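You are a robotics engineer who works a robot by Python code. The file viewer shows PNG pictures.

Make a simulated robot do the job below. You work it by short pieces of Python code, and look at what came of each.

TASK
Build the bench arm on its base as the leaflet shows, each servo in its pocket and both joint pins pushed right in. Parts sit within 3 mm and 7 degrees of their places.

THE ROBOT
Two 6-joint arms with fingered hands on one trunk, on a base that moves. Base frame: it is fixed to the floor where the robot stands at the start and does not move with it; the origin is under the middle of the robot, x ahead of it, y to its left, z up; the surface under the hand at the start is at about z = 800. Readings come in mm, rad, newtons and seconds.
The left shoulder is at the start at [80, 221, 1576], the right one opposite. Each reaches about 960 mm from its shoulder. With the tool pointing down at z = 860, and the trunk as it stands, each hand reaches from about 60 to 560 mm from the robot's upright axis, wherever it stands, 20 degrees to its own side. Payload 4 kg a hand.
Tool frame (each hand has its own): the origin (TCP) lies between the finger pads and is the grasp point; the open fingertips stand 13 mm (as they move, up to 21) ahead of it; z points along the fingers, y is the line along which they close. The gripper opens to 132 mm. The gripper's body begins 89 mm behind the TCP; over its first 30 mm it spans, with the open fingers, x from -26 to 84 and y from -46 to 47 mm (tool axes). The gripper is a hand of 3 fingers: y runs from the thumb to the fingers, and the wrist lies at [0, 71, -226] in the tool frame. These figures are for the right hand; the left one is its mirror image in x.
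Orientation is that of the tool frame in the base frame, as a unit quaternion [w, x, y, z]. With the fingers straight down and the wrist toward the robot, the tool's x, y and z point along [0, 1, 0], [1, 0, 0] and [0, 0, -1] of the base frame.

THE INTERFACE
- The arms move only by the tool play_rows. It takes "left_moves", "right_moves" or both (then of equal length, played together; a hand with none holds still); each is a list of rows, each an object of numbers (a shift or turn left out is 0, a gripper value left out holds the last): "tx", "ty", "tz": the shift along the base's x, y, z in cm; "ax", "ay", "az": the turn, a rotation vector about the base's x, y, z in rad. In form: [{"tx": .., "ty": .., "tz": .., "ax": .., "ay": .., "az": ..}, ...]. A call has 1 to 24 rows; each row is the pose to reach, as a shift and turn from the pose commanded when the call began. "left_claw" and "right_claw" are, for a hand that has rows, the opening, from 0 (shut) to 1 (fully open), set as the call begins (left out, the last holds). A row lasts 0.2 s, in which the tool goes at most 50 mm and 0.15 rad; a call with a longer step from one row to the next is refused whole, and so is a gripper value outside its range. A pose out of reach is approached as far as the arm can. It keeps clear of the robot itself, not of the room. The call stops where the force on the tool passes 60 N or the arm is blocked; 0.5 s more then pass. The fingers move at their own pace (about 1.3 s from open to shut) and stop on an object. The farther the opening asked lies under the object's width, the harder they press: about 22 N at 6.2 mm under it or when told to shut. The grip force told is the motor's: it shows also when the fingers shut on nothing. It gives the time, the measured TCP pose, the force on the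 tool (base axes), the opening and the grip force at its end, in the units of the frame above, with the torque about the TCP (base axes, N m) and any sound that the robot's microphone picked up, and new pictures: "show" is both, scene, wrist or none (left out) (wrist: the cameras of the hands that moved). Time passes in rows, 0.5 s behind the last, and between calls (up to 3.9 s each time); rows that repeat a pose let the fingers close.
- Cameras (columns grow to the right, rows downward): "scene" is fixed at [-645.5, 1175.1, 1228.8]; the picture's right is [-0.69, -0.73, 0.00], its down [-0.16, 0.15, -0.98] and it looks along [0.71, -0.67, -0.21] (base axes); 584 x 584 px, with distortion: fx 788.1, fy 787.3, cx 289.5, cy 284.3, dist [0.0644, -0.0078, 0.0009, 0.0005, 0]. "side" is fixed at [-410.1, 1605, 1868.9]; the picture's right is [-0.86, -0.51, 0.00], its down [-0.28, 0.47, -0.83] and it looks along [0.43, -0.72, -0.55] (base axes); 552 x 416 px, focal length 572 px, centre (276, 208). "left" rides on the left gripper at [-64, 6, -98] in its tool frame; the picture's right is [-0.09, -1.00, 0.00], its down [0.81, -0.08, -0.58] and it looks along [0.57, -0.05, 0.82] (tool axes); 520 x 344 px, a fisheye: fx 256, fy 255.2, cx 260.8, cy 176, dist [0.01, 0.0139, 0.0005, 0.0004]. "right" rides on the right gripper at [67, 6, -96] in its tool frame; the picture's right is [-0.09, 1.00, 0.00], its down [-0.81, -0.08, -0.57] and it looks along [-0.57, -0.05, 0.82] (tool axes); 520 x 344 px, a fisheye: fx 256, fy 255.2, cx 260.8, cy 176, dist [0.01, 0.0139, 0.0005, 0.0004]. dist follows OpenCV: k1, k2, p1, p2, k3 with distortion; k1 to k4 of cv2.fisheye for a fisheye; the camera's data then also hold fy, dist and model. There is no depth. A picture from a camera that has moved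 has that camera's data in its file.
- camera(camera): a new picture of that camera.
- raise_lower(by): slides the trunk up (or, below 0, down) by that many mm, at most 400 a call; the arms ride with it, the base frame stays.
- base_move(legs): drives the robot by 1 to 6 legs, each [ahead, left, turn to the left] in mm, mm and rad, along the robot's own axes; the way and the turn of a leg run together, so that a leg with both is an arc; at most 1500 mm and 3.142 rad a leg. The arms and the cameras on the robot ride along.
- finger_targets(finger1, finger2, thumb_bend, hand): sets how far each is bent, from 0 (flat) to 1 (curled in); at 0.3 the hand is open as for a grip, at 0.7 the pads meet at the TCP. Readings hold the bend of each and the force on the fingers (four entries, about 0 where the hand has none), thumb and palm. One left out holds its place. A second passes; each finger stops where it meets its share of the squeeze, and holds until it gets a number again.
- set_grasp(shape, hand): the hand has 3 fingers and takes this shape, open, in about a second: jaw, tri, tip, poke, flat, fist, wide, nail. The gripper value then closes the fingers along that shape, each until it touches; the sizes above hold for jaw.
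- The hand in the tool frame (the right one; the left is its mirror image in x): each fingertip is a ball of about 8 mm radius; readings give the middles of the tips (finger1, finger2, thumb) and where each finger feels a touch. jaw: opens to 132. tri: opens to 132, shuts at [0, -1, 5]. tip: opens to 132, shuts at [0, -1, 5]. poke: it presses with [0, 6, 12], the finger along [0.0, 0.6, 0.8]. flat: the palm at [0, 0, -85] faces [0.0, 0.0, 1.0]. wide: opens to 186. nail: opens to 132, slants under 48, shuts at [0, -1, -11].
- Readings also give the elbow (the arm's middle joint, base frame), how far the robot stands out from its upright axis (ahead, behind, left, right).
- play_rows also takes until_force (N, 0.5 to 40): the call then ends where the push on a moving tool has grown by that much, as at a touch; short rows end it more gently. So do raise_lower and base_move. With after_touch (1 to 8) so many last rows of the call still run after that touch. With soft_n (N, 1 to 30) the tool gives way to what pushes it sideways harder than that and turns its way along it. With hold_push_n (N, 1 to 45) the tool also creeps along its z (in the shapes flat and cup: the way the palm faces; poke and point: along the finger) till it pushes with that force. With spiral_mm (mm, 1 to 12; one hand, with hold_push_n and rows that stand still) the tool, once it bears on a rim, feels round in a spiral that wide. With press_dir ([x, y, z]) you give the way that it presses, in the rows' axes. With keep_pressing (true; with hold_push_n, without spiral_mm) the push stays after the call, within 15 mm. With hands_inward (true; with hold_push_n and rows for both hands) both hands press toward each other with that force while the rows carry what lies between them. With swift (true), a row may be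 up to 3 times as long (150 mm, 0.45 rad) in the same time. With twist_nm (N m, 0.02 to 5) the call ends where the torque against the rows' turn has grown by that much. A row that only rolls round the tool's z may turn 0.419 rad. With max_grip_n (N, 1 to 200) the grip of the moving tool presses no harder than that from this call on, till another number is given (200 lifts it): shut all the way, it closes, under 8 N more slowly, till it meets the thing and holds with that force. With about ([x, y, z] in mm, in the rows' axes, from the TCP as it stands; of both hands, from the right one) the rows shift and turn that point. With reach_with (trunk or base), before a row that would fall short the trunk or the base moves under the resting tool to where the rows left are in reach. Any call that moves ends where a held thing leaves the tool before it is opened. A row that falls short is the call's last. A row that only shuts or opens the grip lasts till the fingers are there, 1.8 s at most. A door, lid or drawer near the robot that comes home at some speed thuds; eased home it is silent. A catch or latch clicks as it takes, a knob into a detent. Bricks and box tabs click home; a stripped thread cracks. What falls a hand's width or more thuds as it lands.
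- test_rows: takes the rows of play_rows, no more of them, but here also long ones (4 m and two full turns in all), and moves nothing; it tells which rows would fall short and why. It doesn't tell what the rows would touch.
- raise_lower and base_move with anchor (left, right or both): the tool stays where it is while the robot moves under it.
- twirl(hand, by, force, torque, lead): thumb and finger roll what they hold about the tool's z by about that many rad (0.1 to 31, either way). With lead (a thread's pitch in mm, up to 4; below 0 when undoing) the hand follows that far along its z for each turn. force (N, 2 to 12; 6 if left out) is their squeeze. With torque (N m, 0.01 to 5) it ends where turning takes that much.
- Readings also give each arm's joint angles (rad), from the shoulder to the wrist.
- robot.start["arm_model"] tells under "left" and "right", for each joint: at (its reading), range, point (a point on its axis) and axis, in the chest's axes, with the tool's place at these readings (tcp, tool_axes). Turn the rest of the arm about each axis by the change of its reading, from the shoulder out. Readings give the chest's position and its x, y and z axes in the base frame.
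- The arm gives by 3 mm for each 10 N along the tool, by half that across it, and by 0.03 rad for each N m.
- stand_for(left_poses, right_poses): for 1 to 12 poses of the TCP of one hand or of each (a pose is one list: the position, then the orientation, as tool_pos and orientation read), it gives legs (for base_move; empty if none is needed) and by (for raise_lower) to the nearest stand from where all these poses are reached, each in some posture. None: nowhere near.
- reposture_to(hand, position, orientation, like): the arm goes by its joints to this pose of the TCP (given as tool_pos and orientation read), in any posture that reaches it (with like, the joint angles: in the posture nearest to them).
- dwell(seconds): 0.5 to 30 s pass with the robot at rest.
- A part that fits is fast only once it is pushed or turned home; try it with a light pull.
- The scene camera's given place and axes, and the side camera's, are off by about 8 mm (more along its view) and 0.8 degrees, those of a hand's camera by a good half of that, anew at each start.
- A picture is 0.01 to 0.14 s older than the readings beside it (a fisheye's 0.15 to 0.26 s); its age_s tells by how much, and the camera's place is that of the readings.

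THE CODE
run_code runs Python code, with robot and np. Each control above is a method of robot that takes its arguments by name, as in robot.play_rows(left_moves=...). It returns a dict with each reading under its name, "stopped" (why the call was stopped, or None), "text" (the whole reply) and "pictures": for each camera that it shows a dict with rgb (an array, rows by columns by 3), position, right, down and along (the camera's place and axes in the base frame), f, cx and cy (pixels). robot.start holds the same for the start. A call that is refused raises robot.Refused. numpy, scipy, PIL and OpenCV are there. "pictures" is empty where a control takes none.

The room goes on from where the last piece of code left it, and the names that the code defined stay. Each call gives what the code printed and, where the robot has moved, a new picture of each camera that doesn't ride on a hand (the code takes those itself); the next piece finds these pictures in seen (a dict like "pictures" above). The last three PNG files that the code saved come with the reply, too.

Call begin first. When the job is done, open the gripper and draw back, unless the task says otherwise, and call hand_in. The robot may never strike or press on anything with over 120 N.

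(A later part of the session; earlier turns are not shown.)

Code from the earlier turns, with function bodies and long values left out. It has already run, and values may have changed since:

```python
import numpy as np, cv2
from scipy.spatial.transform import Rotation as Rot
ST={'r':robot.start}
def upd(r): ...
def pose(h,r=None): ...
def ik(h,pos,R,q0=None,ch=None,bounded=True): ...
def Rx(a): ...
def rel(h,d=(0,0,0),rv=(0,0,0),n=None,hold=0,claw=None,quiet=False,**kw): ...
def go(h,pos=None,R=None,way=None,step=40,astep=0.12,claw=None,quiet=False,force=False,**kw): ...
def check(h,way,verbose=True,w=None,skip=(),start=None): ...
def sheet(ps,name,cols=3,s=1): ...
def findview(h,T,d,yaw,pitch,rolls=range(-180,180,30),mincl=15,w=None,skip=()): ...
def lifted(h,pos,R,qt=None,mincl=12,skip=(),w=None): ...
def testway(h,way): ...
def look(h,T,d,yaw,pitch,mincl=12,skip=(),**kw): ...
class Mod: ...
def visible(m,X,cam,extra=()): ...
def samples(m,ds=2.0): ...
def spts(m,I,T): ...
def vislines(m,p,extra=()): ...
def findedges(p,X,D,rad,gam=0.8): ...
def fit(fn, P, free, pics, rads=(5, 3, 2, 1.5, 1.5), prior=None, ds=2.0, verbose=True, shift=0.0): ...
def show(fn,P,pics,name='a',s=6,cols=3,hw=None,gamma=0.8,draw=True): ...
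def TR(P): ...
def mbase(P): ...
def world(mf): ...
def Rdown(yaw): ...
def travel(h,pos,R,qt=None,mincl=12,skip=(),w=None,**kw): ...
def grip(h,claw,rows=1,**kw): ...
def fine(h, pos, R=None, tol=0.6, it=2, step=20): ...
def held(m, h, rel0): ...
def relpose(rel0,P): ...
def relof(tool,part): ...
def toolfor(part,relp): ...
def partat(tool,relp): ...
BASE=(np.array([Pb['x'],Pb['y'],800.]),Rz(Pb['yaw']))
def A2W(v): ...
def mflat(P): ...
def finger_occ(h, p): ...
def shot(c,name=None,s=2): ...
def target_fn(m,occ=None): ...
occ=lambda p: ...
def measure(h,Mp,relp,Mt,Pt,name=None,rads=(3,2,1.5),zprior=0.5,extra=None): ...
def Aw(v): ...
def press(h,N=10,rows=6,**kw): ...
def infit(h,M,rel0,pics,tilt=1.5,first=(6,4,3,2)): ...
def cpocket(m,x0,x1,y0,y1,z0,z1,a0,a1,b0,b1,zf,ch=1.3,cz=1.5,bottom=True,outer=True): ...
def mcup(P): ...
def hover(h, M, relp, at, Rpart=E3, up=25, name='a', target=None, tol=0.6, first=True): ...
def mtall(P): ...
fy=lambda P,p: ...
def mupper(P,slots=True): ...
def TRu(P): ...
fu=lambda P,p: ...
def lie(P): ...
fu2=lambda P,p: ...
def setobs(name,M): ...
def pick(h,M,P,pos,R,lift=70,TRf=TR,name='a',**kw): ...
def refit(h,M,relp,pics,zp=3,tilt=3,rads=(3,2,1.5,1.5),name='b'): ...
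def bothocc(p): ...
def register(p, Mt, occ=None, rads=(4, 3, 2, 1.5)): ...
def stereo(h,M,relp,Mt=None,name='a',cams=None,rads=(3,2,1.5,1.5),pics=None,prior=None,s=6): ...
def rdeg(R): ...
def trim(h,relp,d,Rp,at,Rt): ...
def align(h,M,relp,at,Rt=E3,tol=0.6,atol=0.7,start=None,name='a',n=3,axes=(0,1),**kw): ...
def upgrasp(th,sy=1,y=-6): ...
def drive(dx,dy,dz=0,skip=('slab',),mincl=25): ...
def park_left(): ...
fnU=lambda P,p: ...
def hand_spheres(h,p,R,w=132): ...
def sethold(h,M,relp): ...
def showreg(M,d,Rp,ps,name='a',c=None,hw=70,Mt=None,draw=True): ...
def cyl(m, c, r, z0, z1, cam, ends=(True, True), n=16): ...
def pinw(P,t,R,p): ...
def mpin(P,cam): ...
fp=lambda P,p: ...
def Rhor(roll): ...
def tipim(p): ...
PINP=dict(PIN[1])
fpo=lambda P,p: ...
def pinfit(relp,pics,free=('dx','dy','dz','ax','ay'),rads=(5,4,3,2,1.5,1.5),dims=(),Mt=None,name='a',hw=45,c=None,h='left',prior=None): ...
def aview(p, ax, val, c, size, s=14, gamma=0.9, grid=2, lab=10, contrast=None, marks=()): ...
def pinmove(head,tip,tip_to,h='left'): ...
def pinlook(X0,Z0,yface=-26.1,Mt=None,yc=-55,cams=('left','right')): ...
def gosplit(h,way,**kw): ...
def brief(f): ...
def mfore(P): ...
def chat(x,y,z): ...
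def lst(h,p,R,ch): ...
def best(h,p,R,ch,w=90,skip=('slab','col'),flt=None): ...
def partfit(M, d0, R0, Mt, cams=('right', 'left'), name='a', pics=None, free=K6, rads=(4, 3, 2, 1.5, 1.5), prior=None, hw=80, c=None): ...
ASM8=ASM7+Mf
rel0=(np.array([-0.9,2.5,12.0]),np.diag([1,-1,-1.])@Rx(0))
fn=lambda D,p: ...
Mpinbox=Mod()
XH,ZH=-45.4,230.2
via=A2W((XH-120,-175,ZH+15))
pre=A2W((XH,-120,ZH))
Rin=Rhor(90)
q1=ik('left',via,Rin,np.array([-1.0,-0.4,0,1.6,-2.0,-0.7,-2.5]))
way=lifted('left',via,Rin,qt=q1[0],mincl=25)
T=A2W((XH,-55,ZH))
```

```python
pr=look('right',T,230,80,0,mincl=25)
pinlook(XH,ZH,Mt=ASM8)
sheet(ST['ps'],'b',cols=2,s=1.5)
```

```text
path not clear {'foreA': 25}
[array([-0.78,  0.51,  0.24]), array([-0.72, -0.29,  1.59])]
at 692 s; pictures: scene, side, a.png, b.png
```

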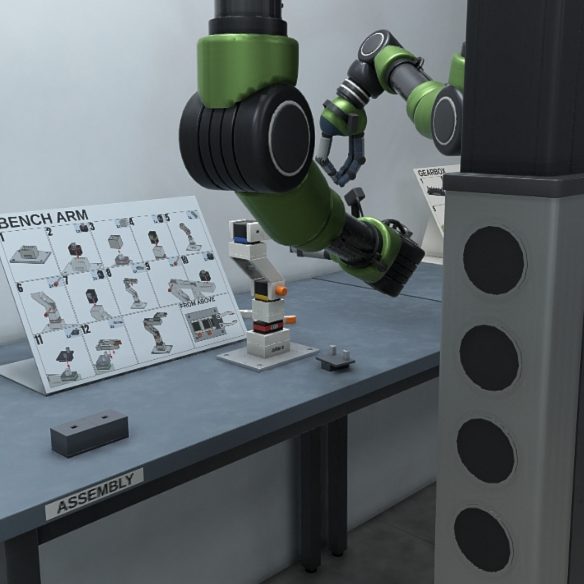

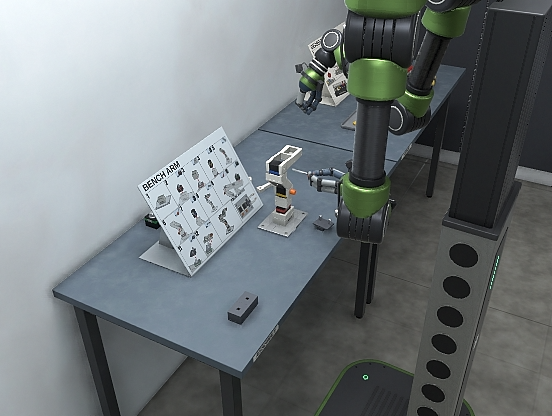

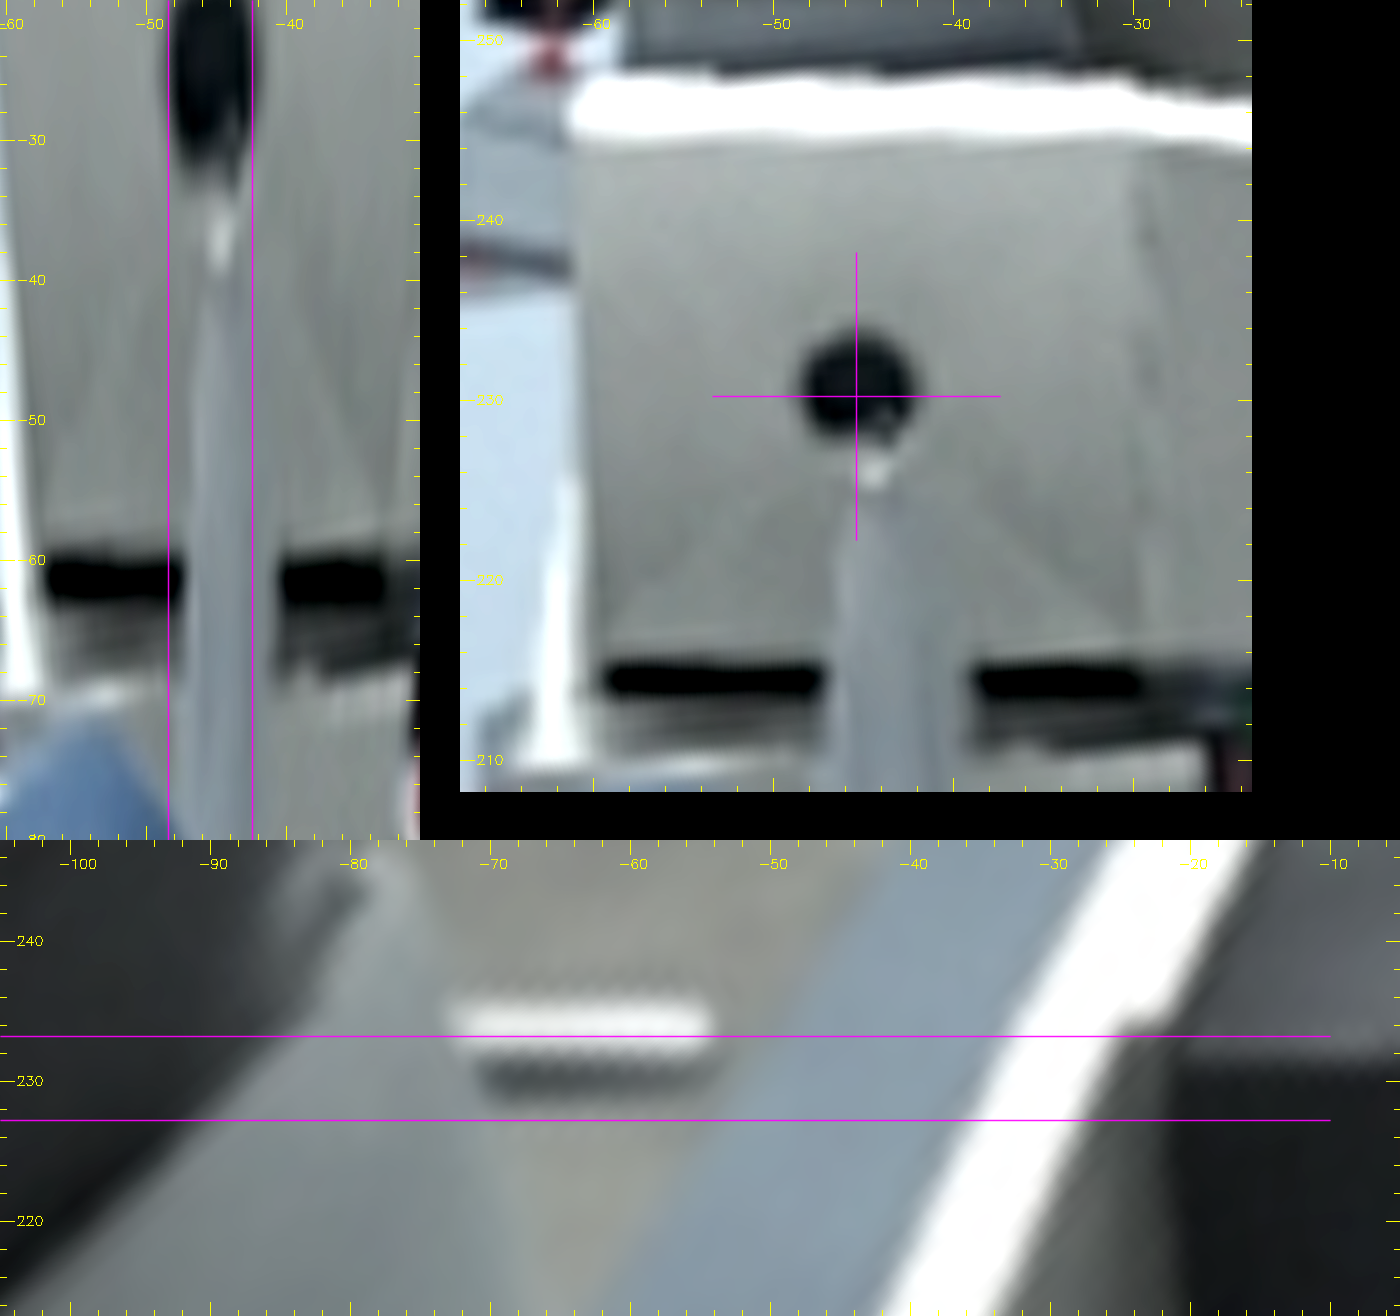

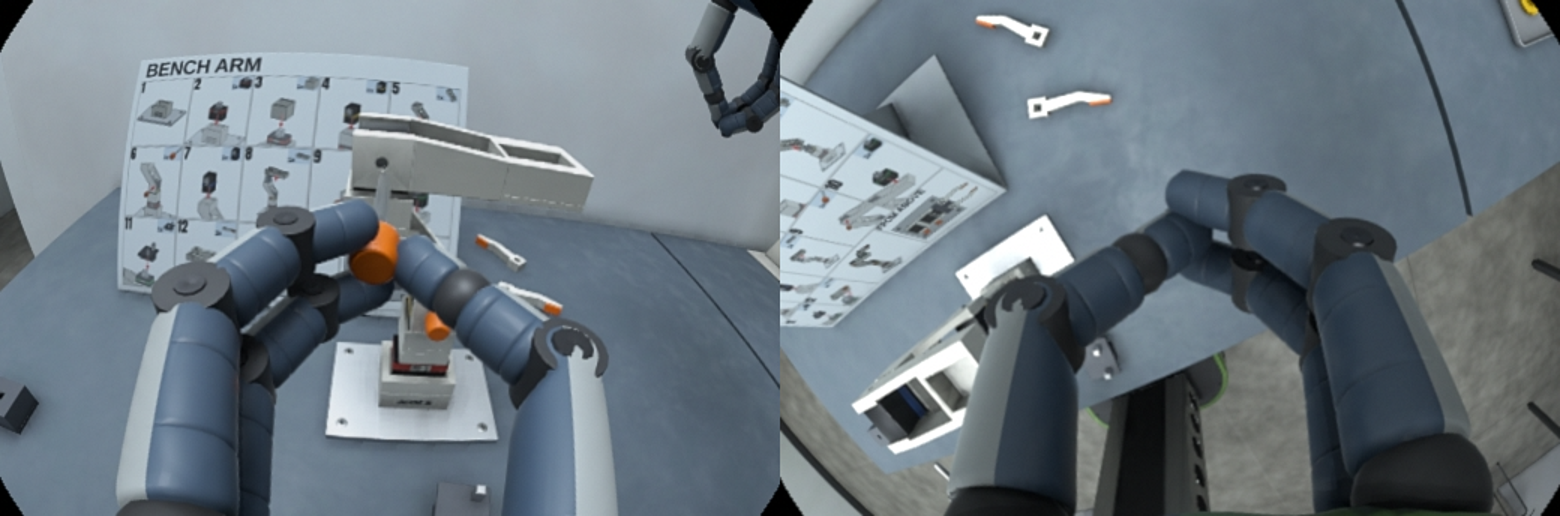

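```python
pr=look('right',T,240,79,0,mincl=22)
pinlook(XH,ZH,Mt=ASM8)
sheet(ST['ps'],'b',cols=2,s=1.5)
```

```text
[array([-0.73,  0.4 ,  0.29]), array([ 1.32,  1.84, -0.19])]
at 697 s; pictures: scene, side, a.png, b.png
```

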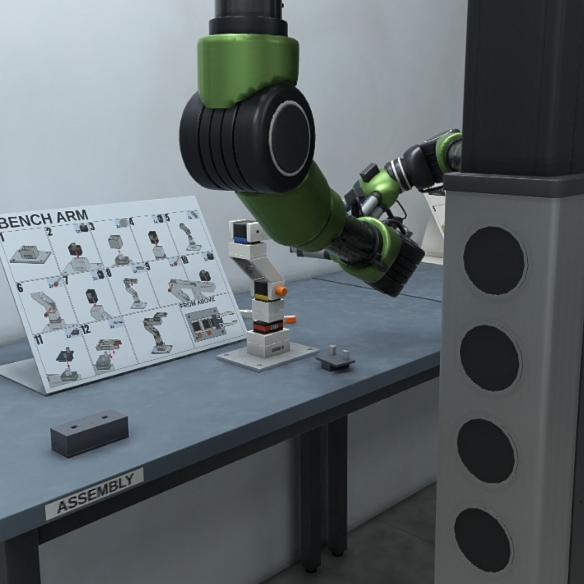

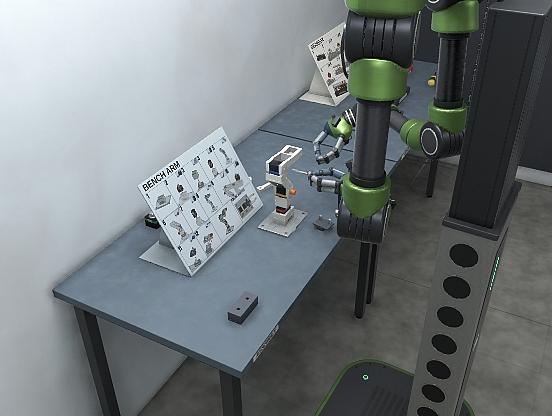

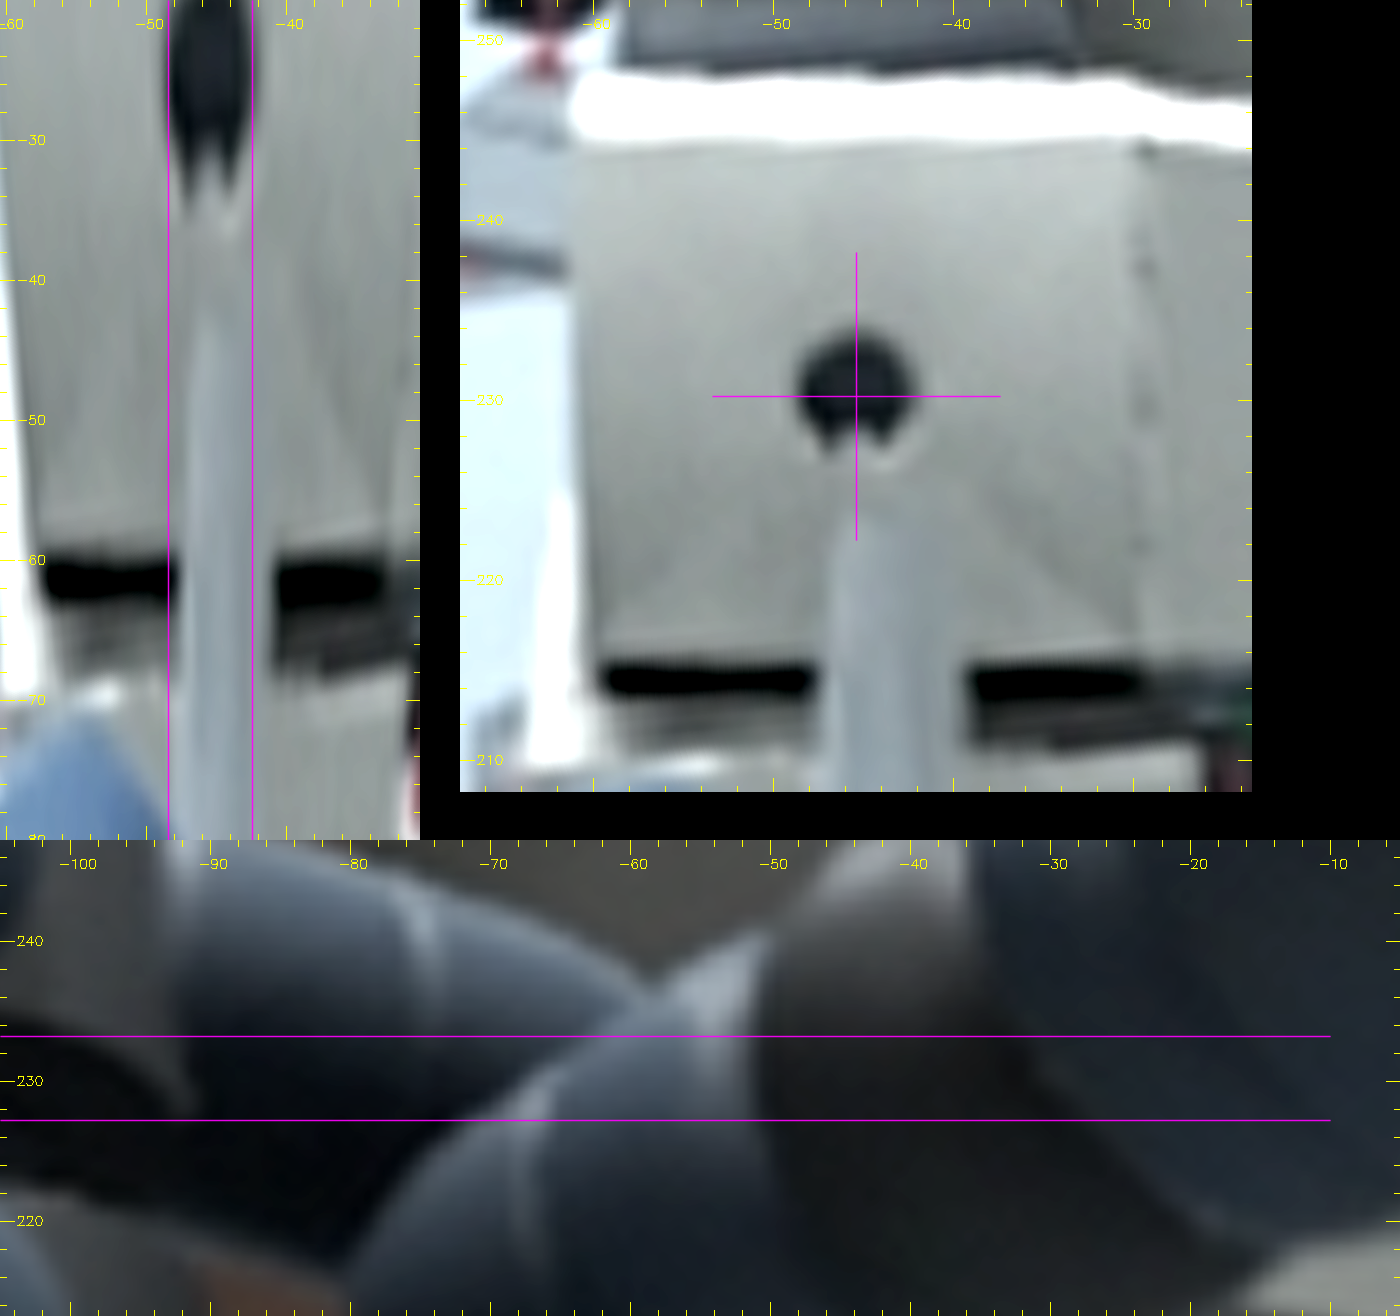

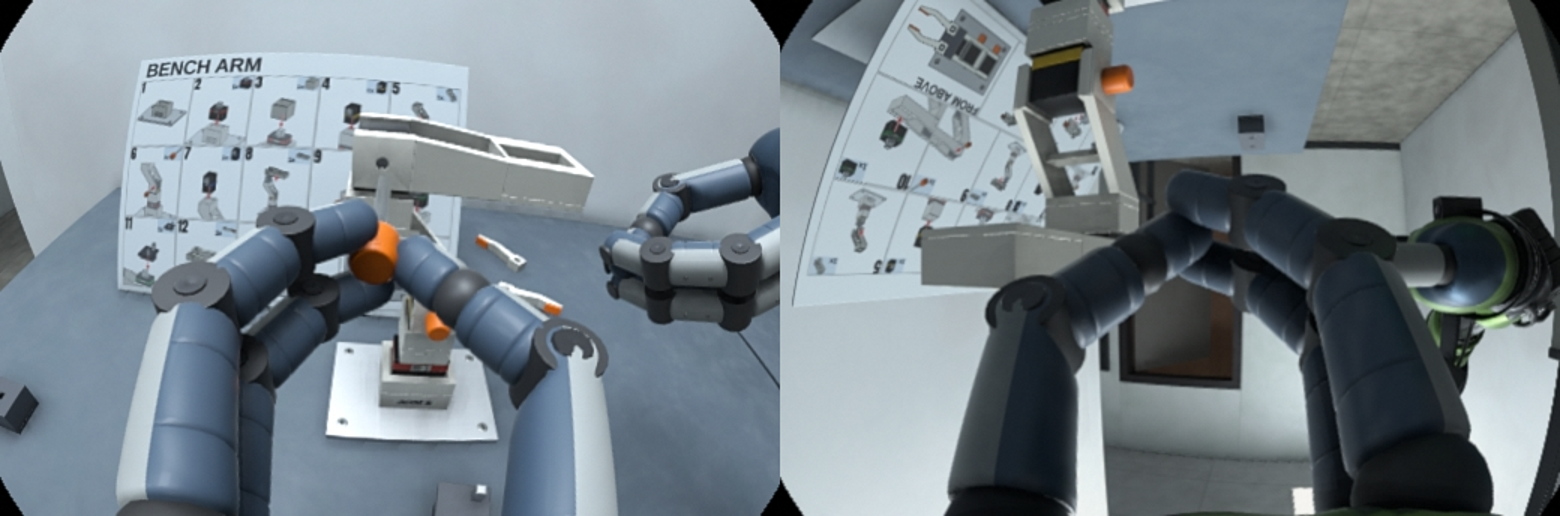

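```python
pr=ST['ps'][1]; cpos=pr['position']; ax=pr['right']
p,R=pose('right')
for a in (20,):
    Q_=Rot.from_rotvec(-np.array(ax)*np.radians(a)).as_matrix()
    print('new along',Q_@pr['along'])
    p2=cpos+Q_@(p-cpos); R2=Q_@R
    print(p2,check('right',[(p2,R2)]))
go('right',p2,R2)
pinlook(XH,ZH,Mt=ASM8)
sheet(ST['ps'],'b',cols=2,s=1.5)
```

```text
new along [0.18 0.92 0.34]
check right err 0.0 margin 0.21 q [ 0.74 -0.2   0.    1.64  1.44 -1.4   2.79] {'col': 54, 'foreA': 37}
[ 275.98  207.32 1062.85] (6.517617866325935e-13, 0.21063244560574557, array([ 0.74, -0.2 ,  0.  ,  1.64,  1.44, -1.4 ,  2.79]))
right p [ 276.   204.8 1063.7] z [ 0.18  0.95 -0.26] y [-0.98  0.17 -0.09] F [-0.8, 0.9, -0.8] T [0.0, 0.02, 0.01] w 0.1 gf 22.1 q [0.757, -0.195, 0.0, 1.641, 1.445, -1.415, 2.796] stop None
  >> right joints allow a turn about the tool's z of: [0.175, -1.222]
[array([-0.57,  0.42,  0.32]), array([-0.04,  0.  ,  1.46])]
at 699 s; pictures: scene, side, a.png, b.png
```

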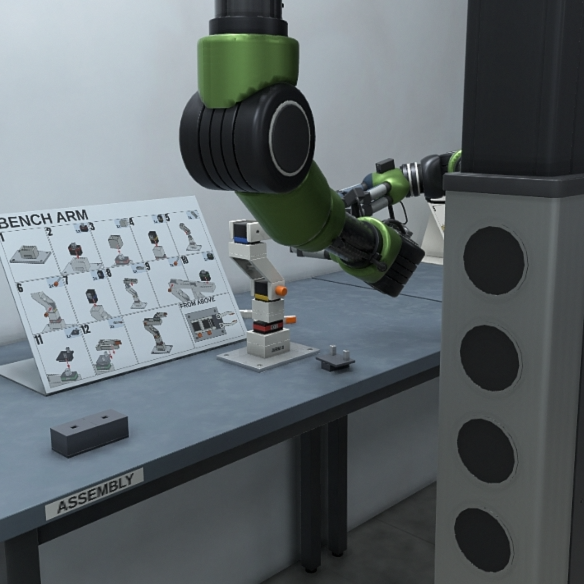

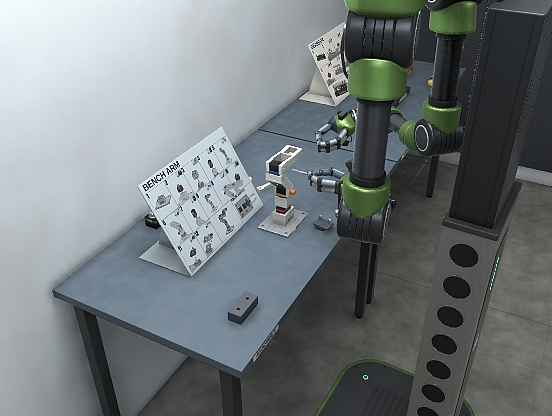

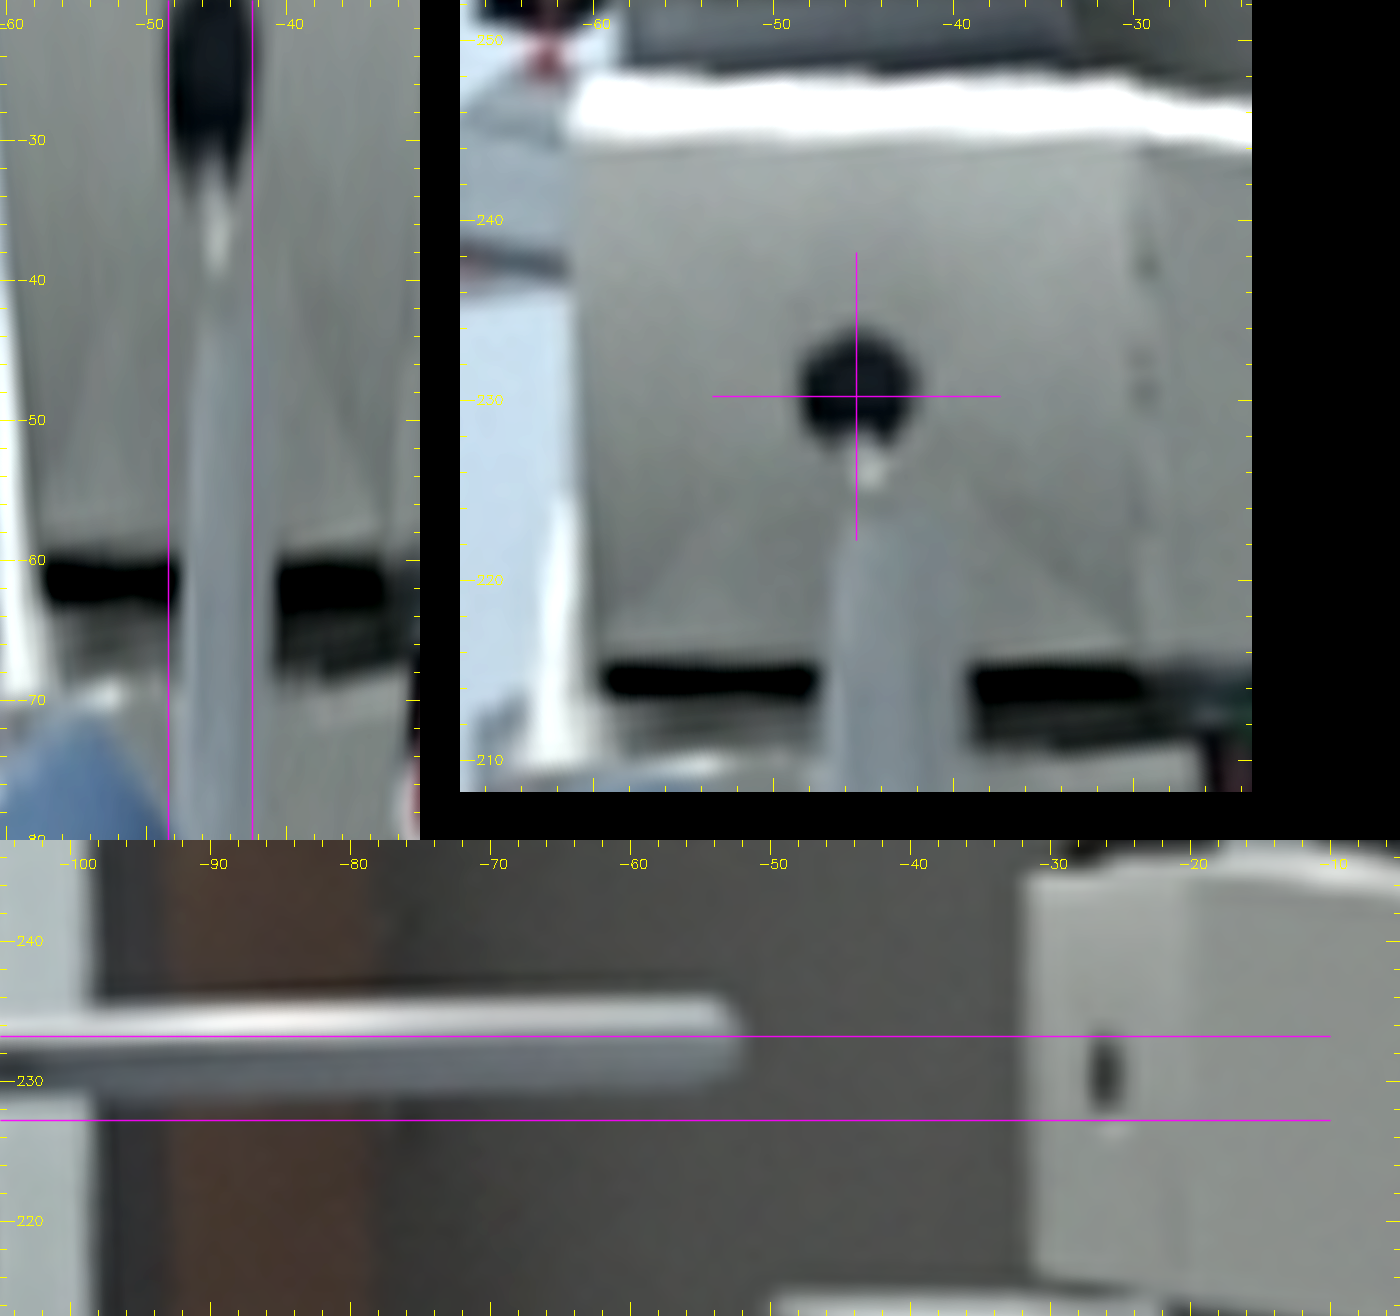

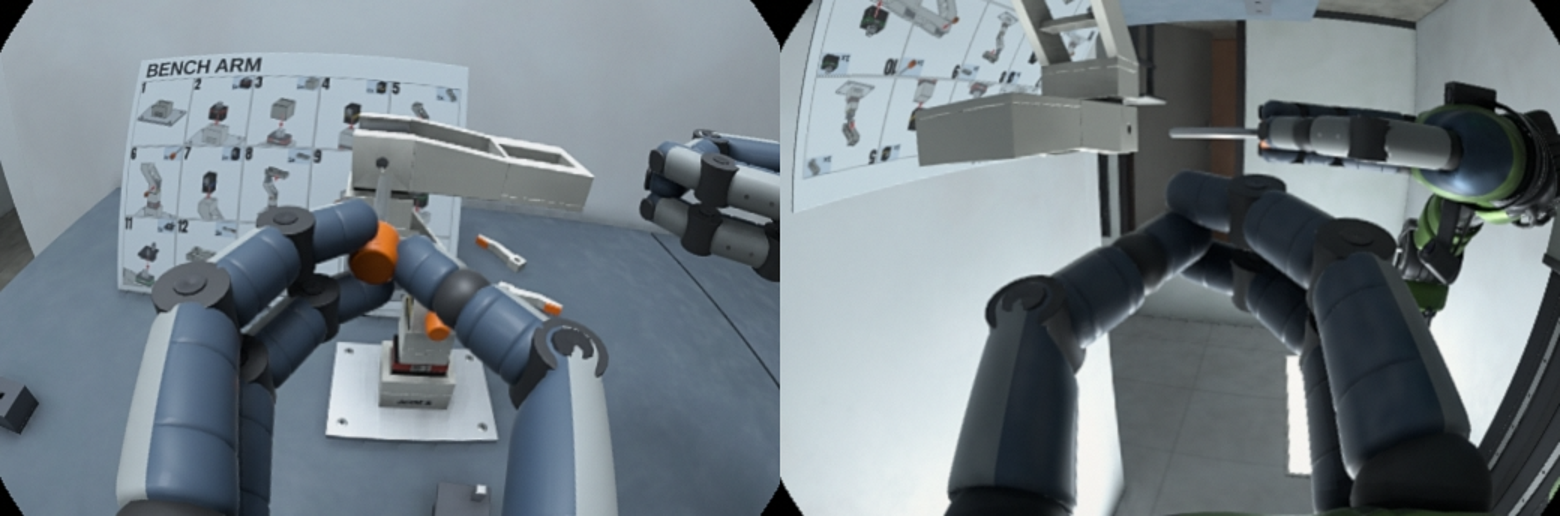

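```python
pics=ST['ps']
raw=[shot('left'),shot('right')]
relp0=(np.array([-0.9,3.0,13.0]),np.diag([1,-1,-1.])@Rx(5))
out=pinfit(relp0,raw,Mt=ASM8,hw=50)
print(out)
```

```text
dx=-0.05(0.2) dy=0.08(0.4) dz=0.27(0.8) ax=-2.03(0.6) ay=1.09(0.4) | n 134 med 0.27
reg [array([-0.47,  0.43,  0.41]), array([-0.01, -0.02,  1.49])] head [ -46.29 -106.8   231.83] tip [-43.54 -52.44 232.93] axis deg (x,z) [2.89 1.16]
(array([ -46.29, -106.8 ,  231.83]), array([0.05, 1.  , 0.02]), (array([-0.95,  2.94, 12.73]), array([[ 1.  , -0.  ,  0.02],
       [-0.  , -1.  ,  0.05],
       [ 0.02, -0.05, -1.  ]])))
at 699 s; pictures: a.png
```

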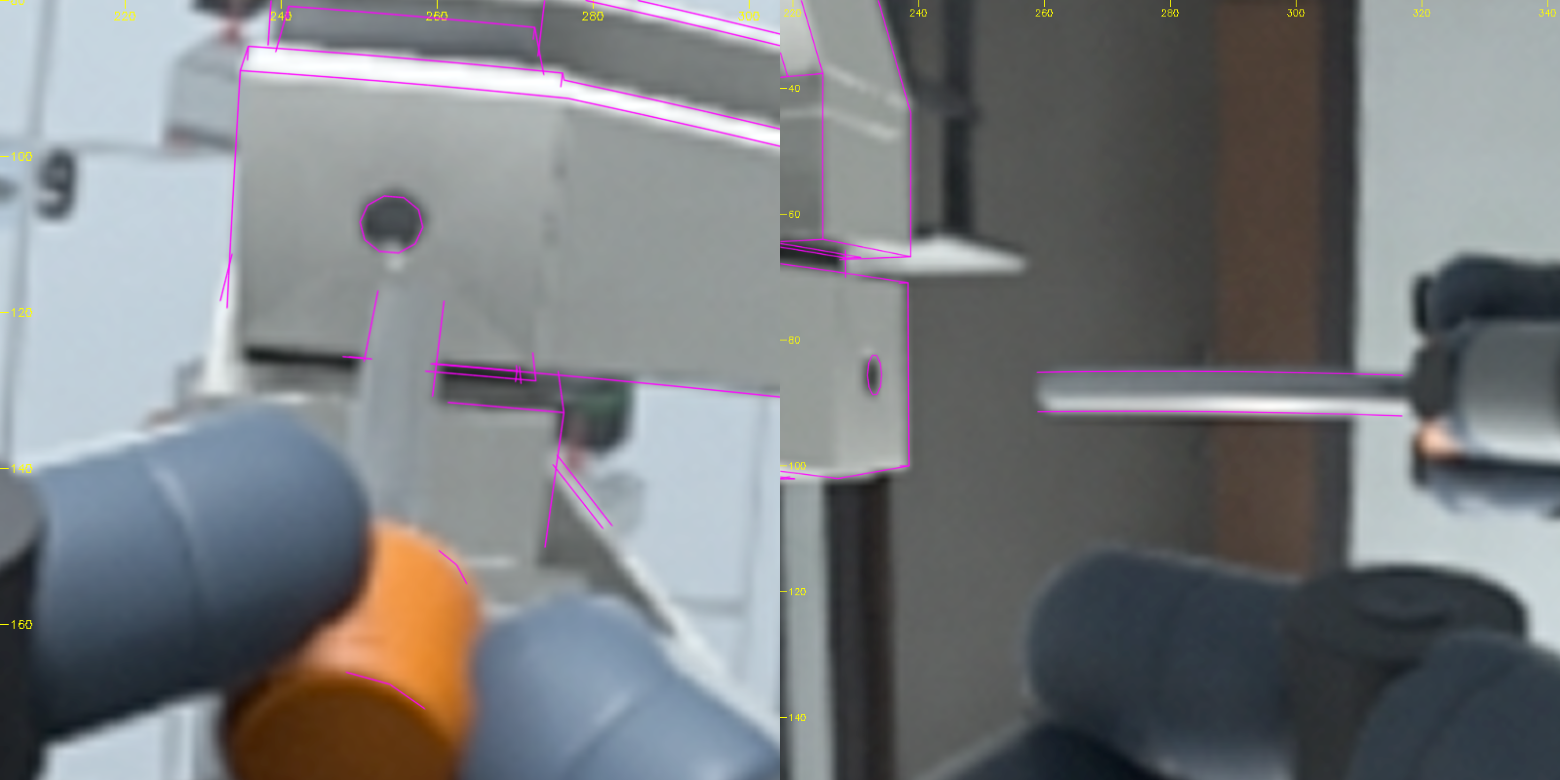

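```python
head,ax,relP=out
tip=head+ax*PINP['L']
pinmove(head,tip,(-45.3,-32.5,230.4))
upd(robot.dwell(seconds=0.6))
raw=[shot('left'),shot('right')]
out=pinfit(relP,raw,Mt=ASM8,hw=50,name='b')
pinlook(XH,ZH,Mt=ASM8)
```

```text
left p [ 258.4  322.8 1030.7] z [ 1.    0.09 -0.02] y [-0.09  1.    0.  ] F [0.3, -0.1, -0.1] T [-0.02, 0.0, -0.02] w 7.3 gf 21.7 q [-1.29, -0.145, 0.0, 1.34, -1.981, -0.756, -2.581] stop None
  >> left joints allow a turn about the tool's z of: [0.175, -1.745]
dx=0.16(0.3) dy=0.19(0.6) dz=-0.39(0.9) ax=-0.36(0.8) ay=0.59(0.5) | n 127 med 0.34
reg [array([-0.72,  1.51, -0.16]), array([ 0.03, -0.04,  1.62])] head [-45.3  -86.6  231.51] tip [-45.33 -32.17 232.16] axis deg (x,z) [-0.03  0.68]
[array([-0.83,  1.49, -0.23]), array([ 0.05, -0.11,  1.46])]
at 701 s; pictures: scene, side, b.png, a.png
```

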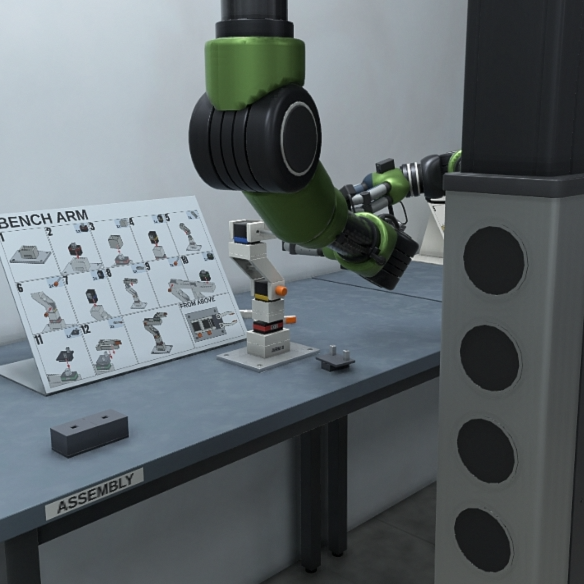

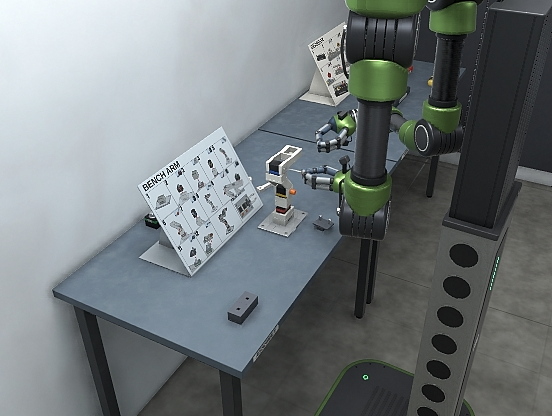

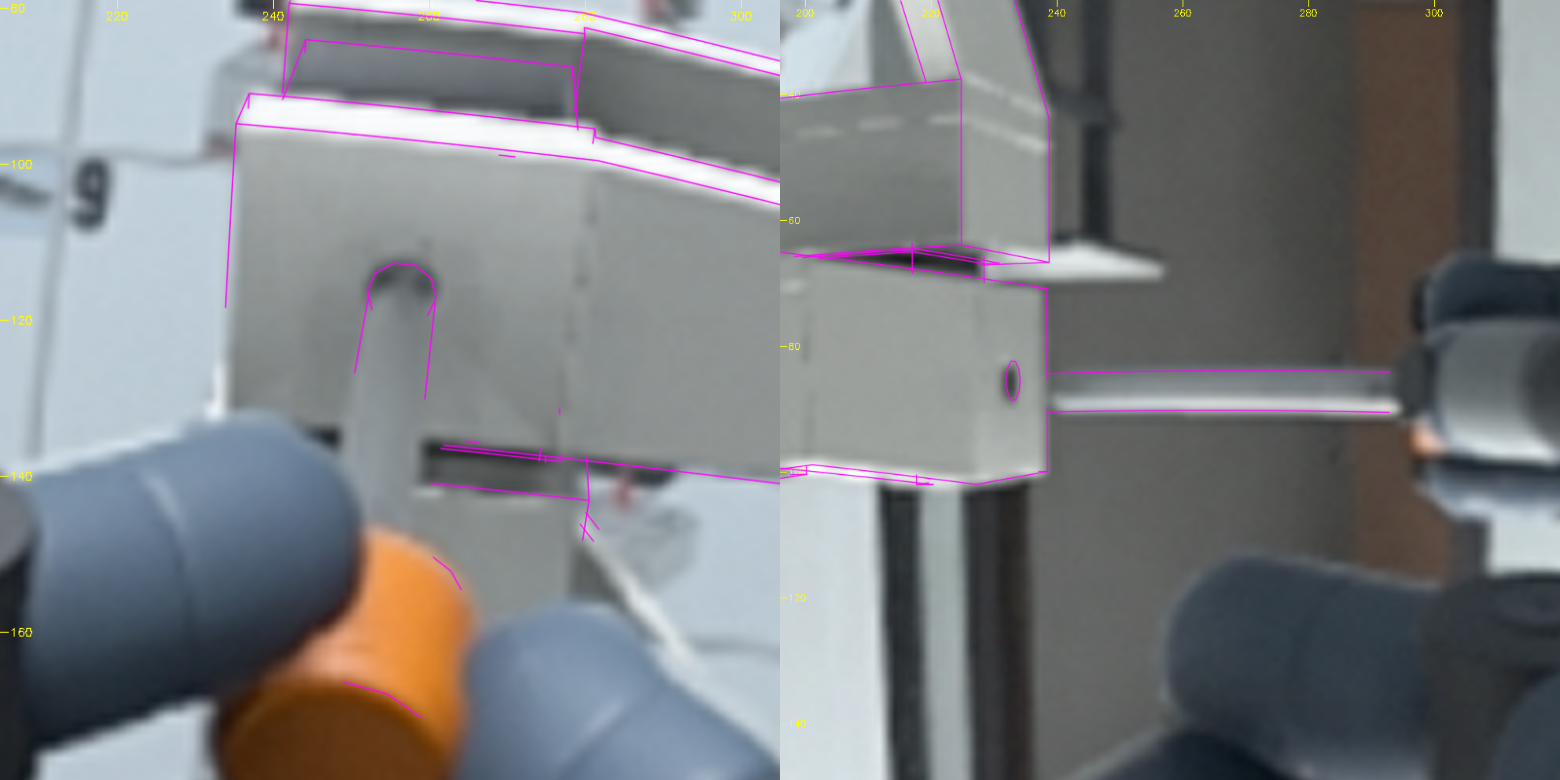

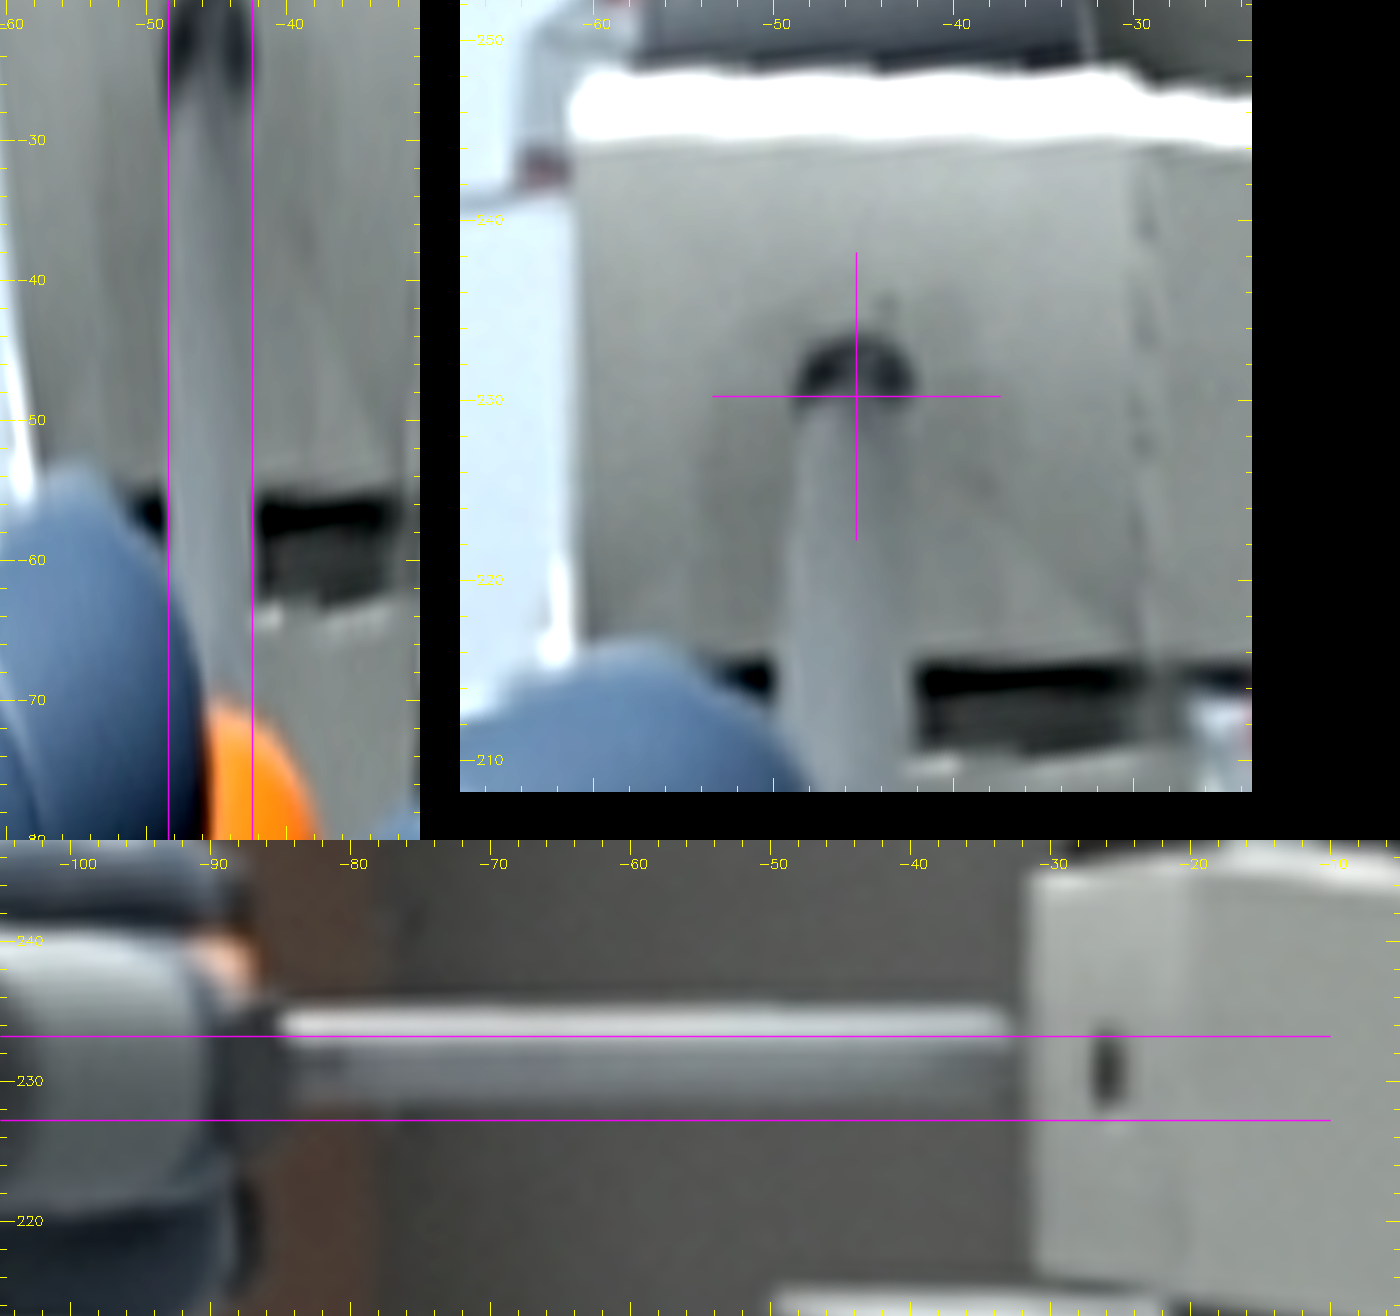

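```python
rel('left',Aw((0,3.0,-1.25)),n=3)
pinlook(XH,ZH+0.3,Mt=ASM8)
```

```text
left p [ 260.3  324.  1028. ] z [ 1.    0.09 -0.02] y [-0.09  1.    0.  ] F [0.6, 0.2, 0.0] T [0.0, 0.02, 0.03] w 7.3 gf 21.7 q [-1.279, -0.141, 0.0, 1.332, -1.993, -0.749, -2.569] stop None
  >> left joints allow a turn about the tool's z of: [0.175, -1.745]
[array([-1.23,  1.84, -0.99]), array([ 0.07, -0.15,  1.47])]
at 703 s; pictures: scene, side, a.png
```

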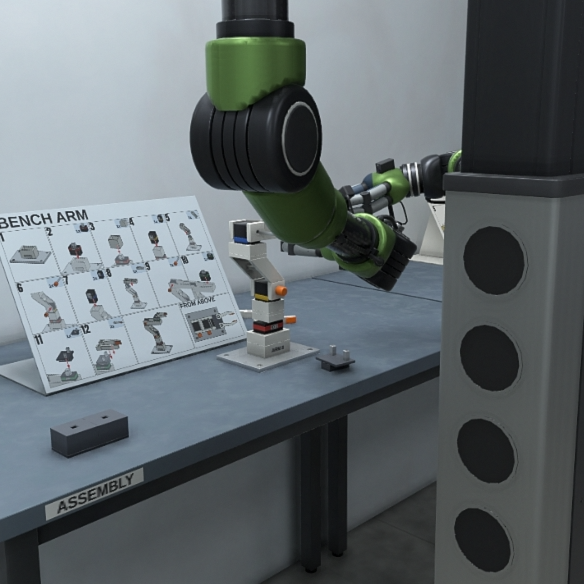

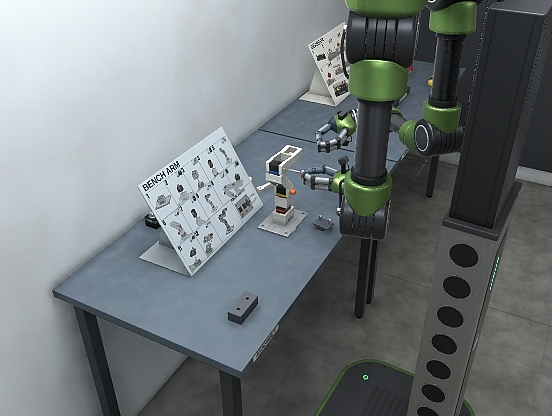

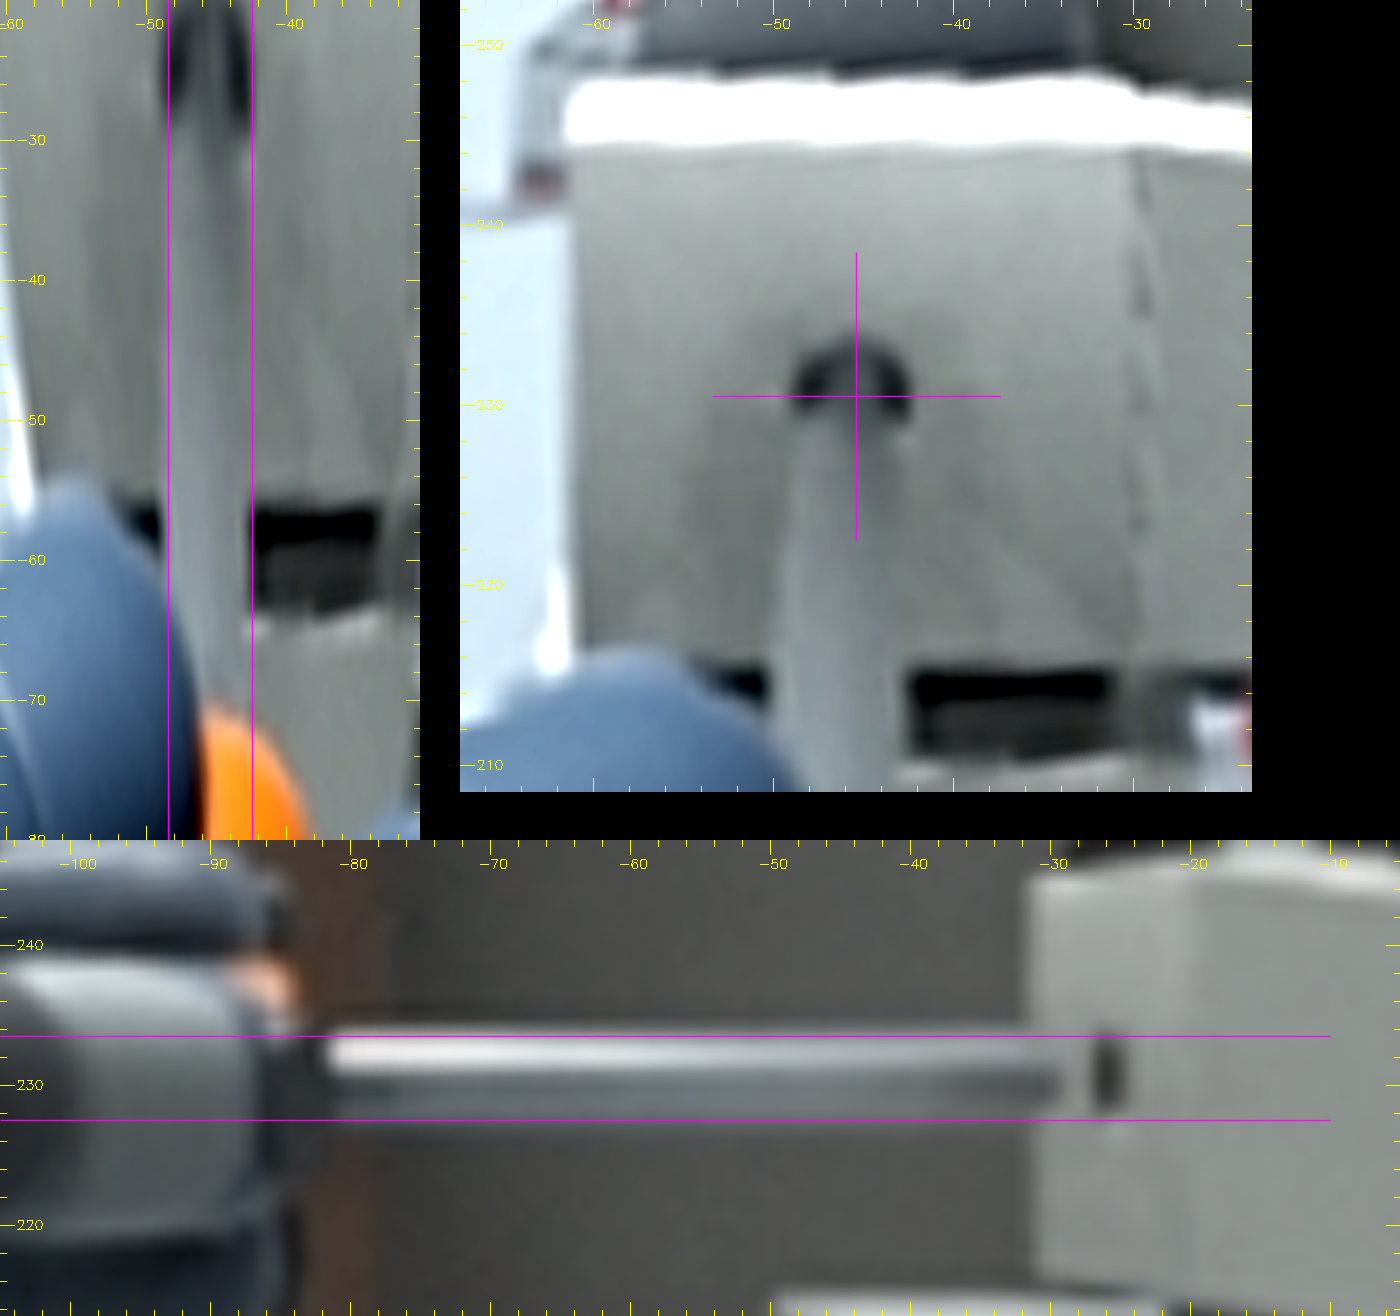

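```python
p_in0=pose('left')[0]
rel('left',Aw((0,15,0.1)),n=15,until_force=4)
pinlook(XH,ZH+0.3,Mt=ASM8); print(ST['r']['left_mean force'], BASE[1].T@(pose('left')[0]-p_in0))
```

```text
left p [ 275.7  322.7 1029.1] z [ 1.    0.09 -0.02] y [-0.09  1.    0.  ] F [-0.5, -0.8, 0.3] T [0.01, 0.02, 0.04] w 7.3 gf 22.4 q [-1.23, -0.129, 0.0, 1.319, -2.035, -0.707, -2.539] stop None
  >> left joints allow a turn about the tool's z of: [0.175, -1.745]
[array([-1.05,  0.81, -0.09]), array([ 0.04, -0.12,  1.52])]
[0.0, -0.17, -0.19] [ 1.88 15.43  0.8 ]
at 707 s; pictures: scene, side, a.png
```

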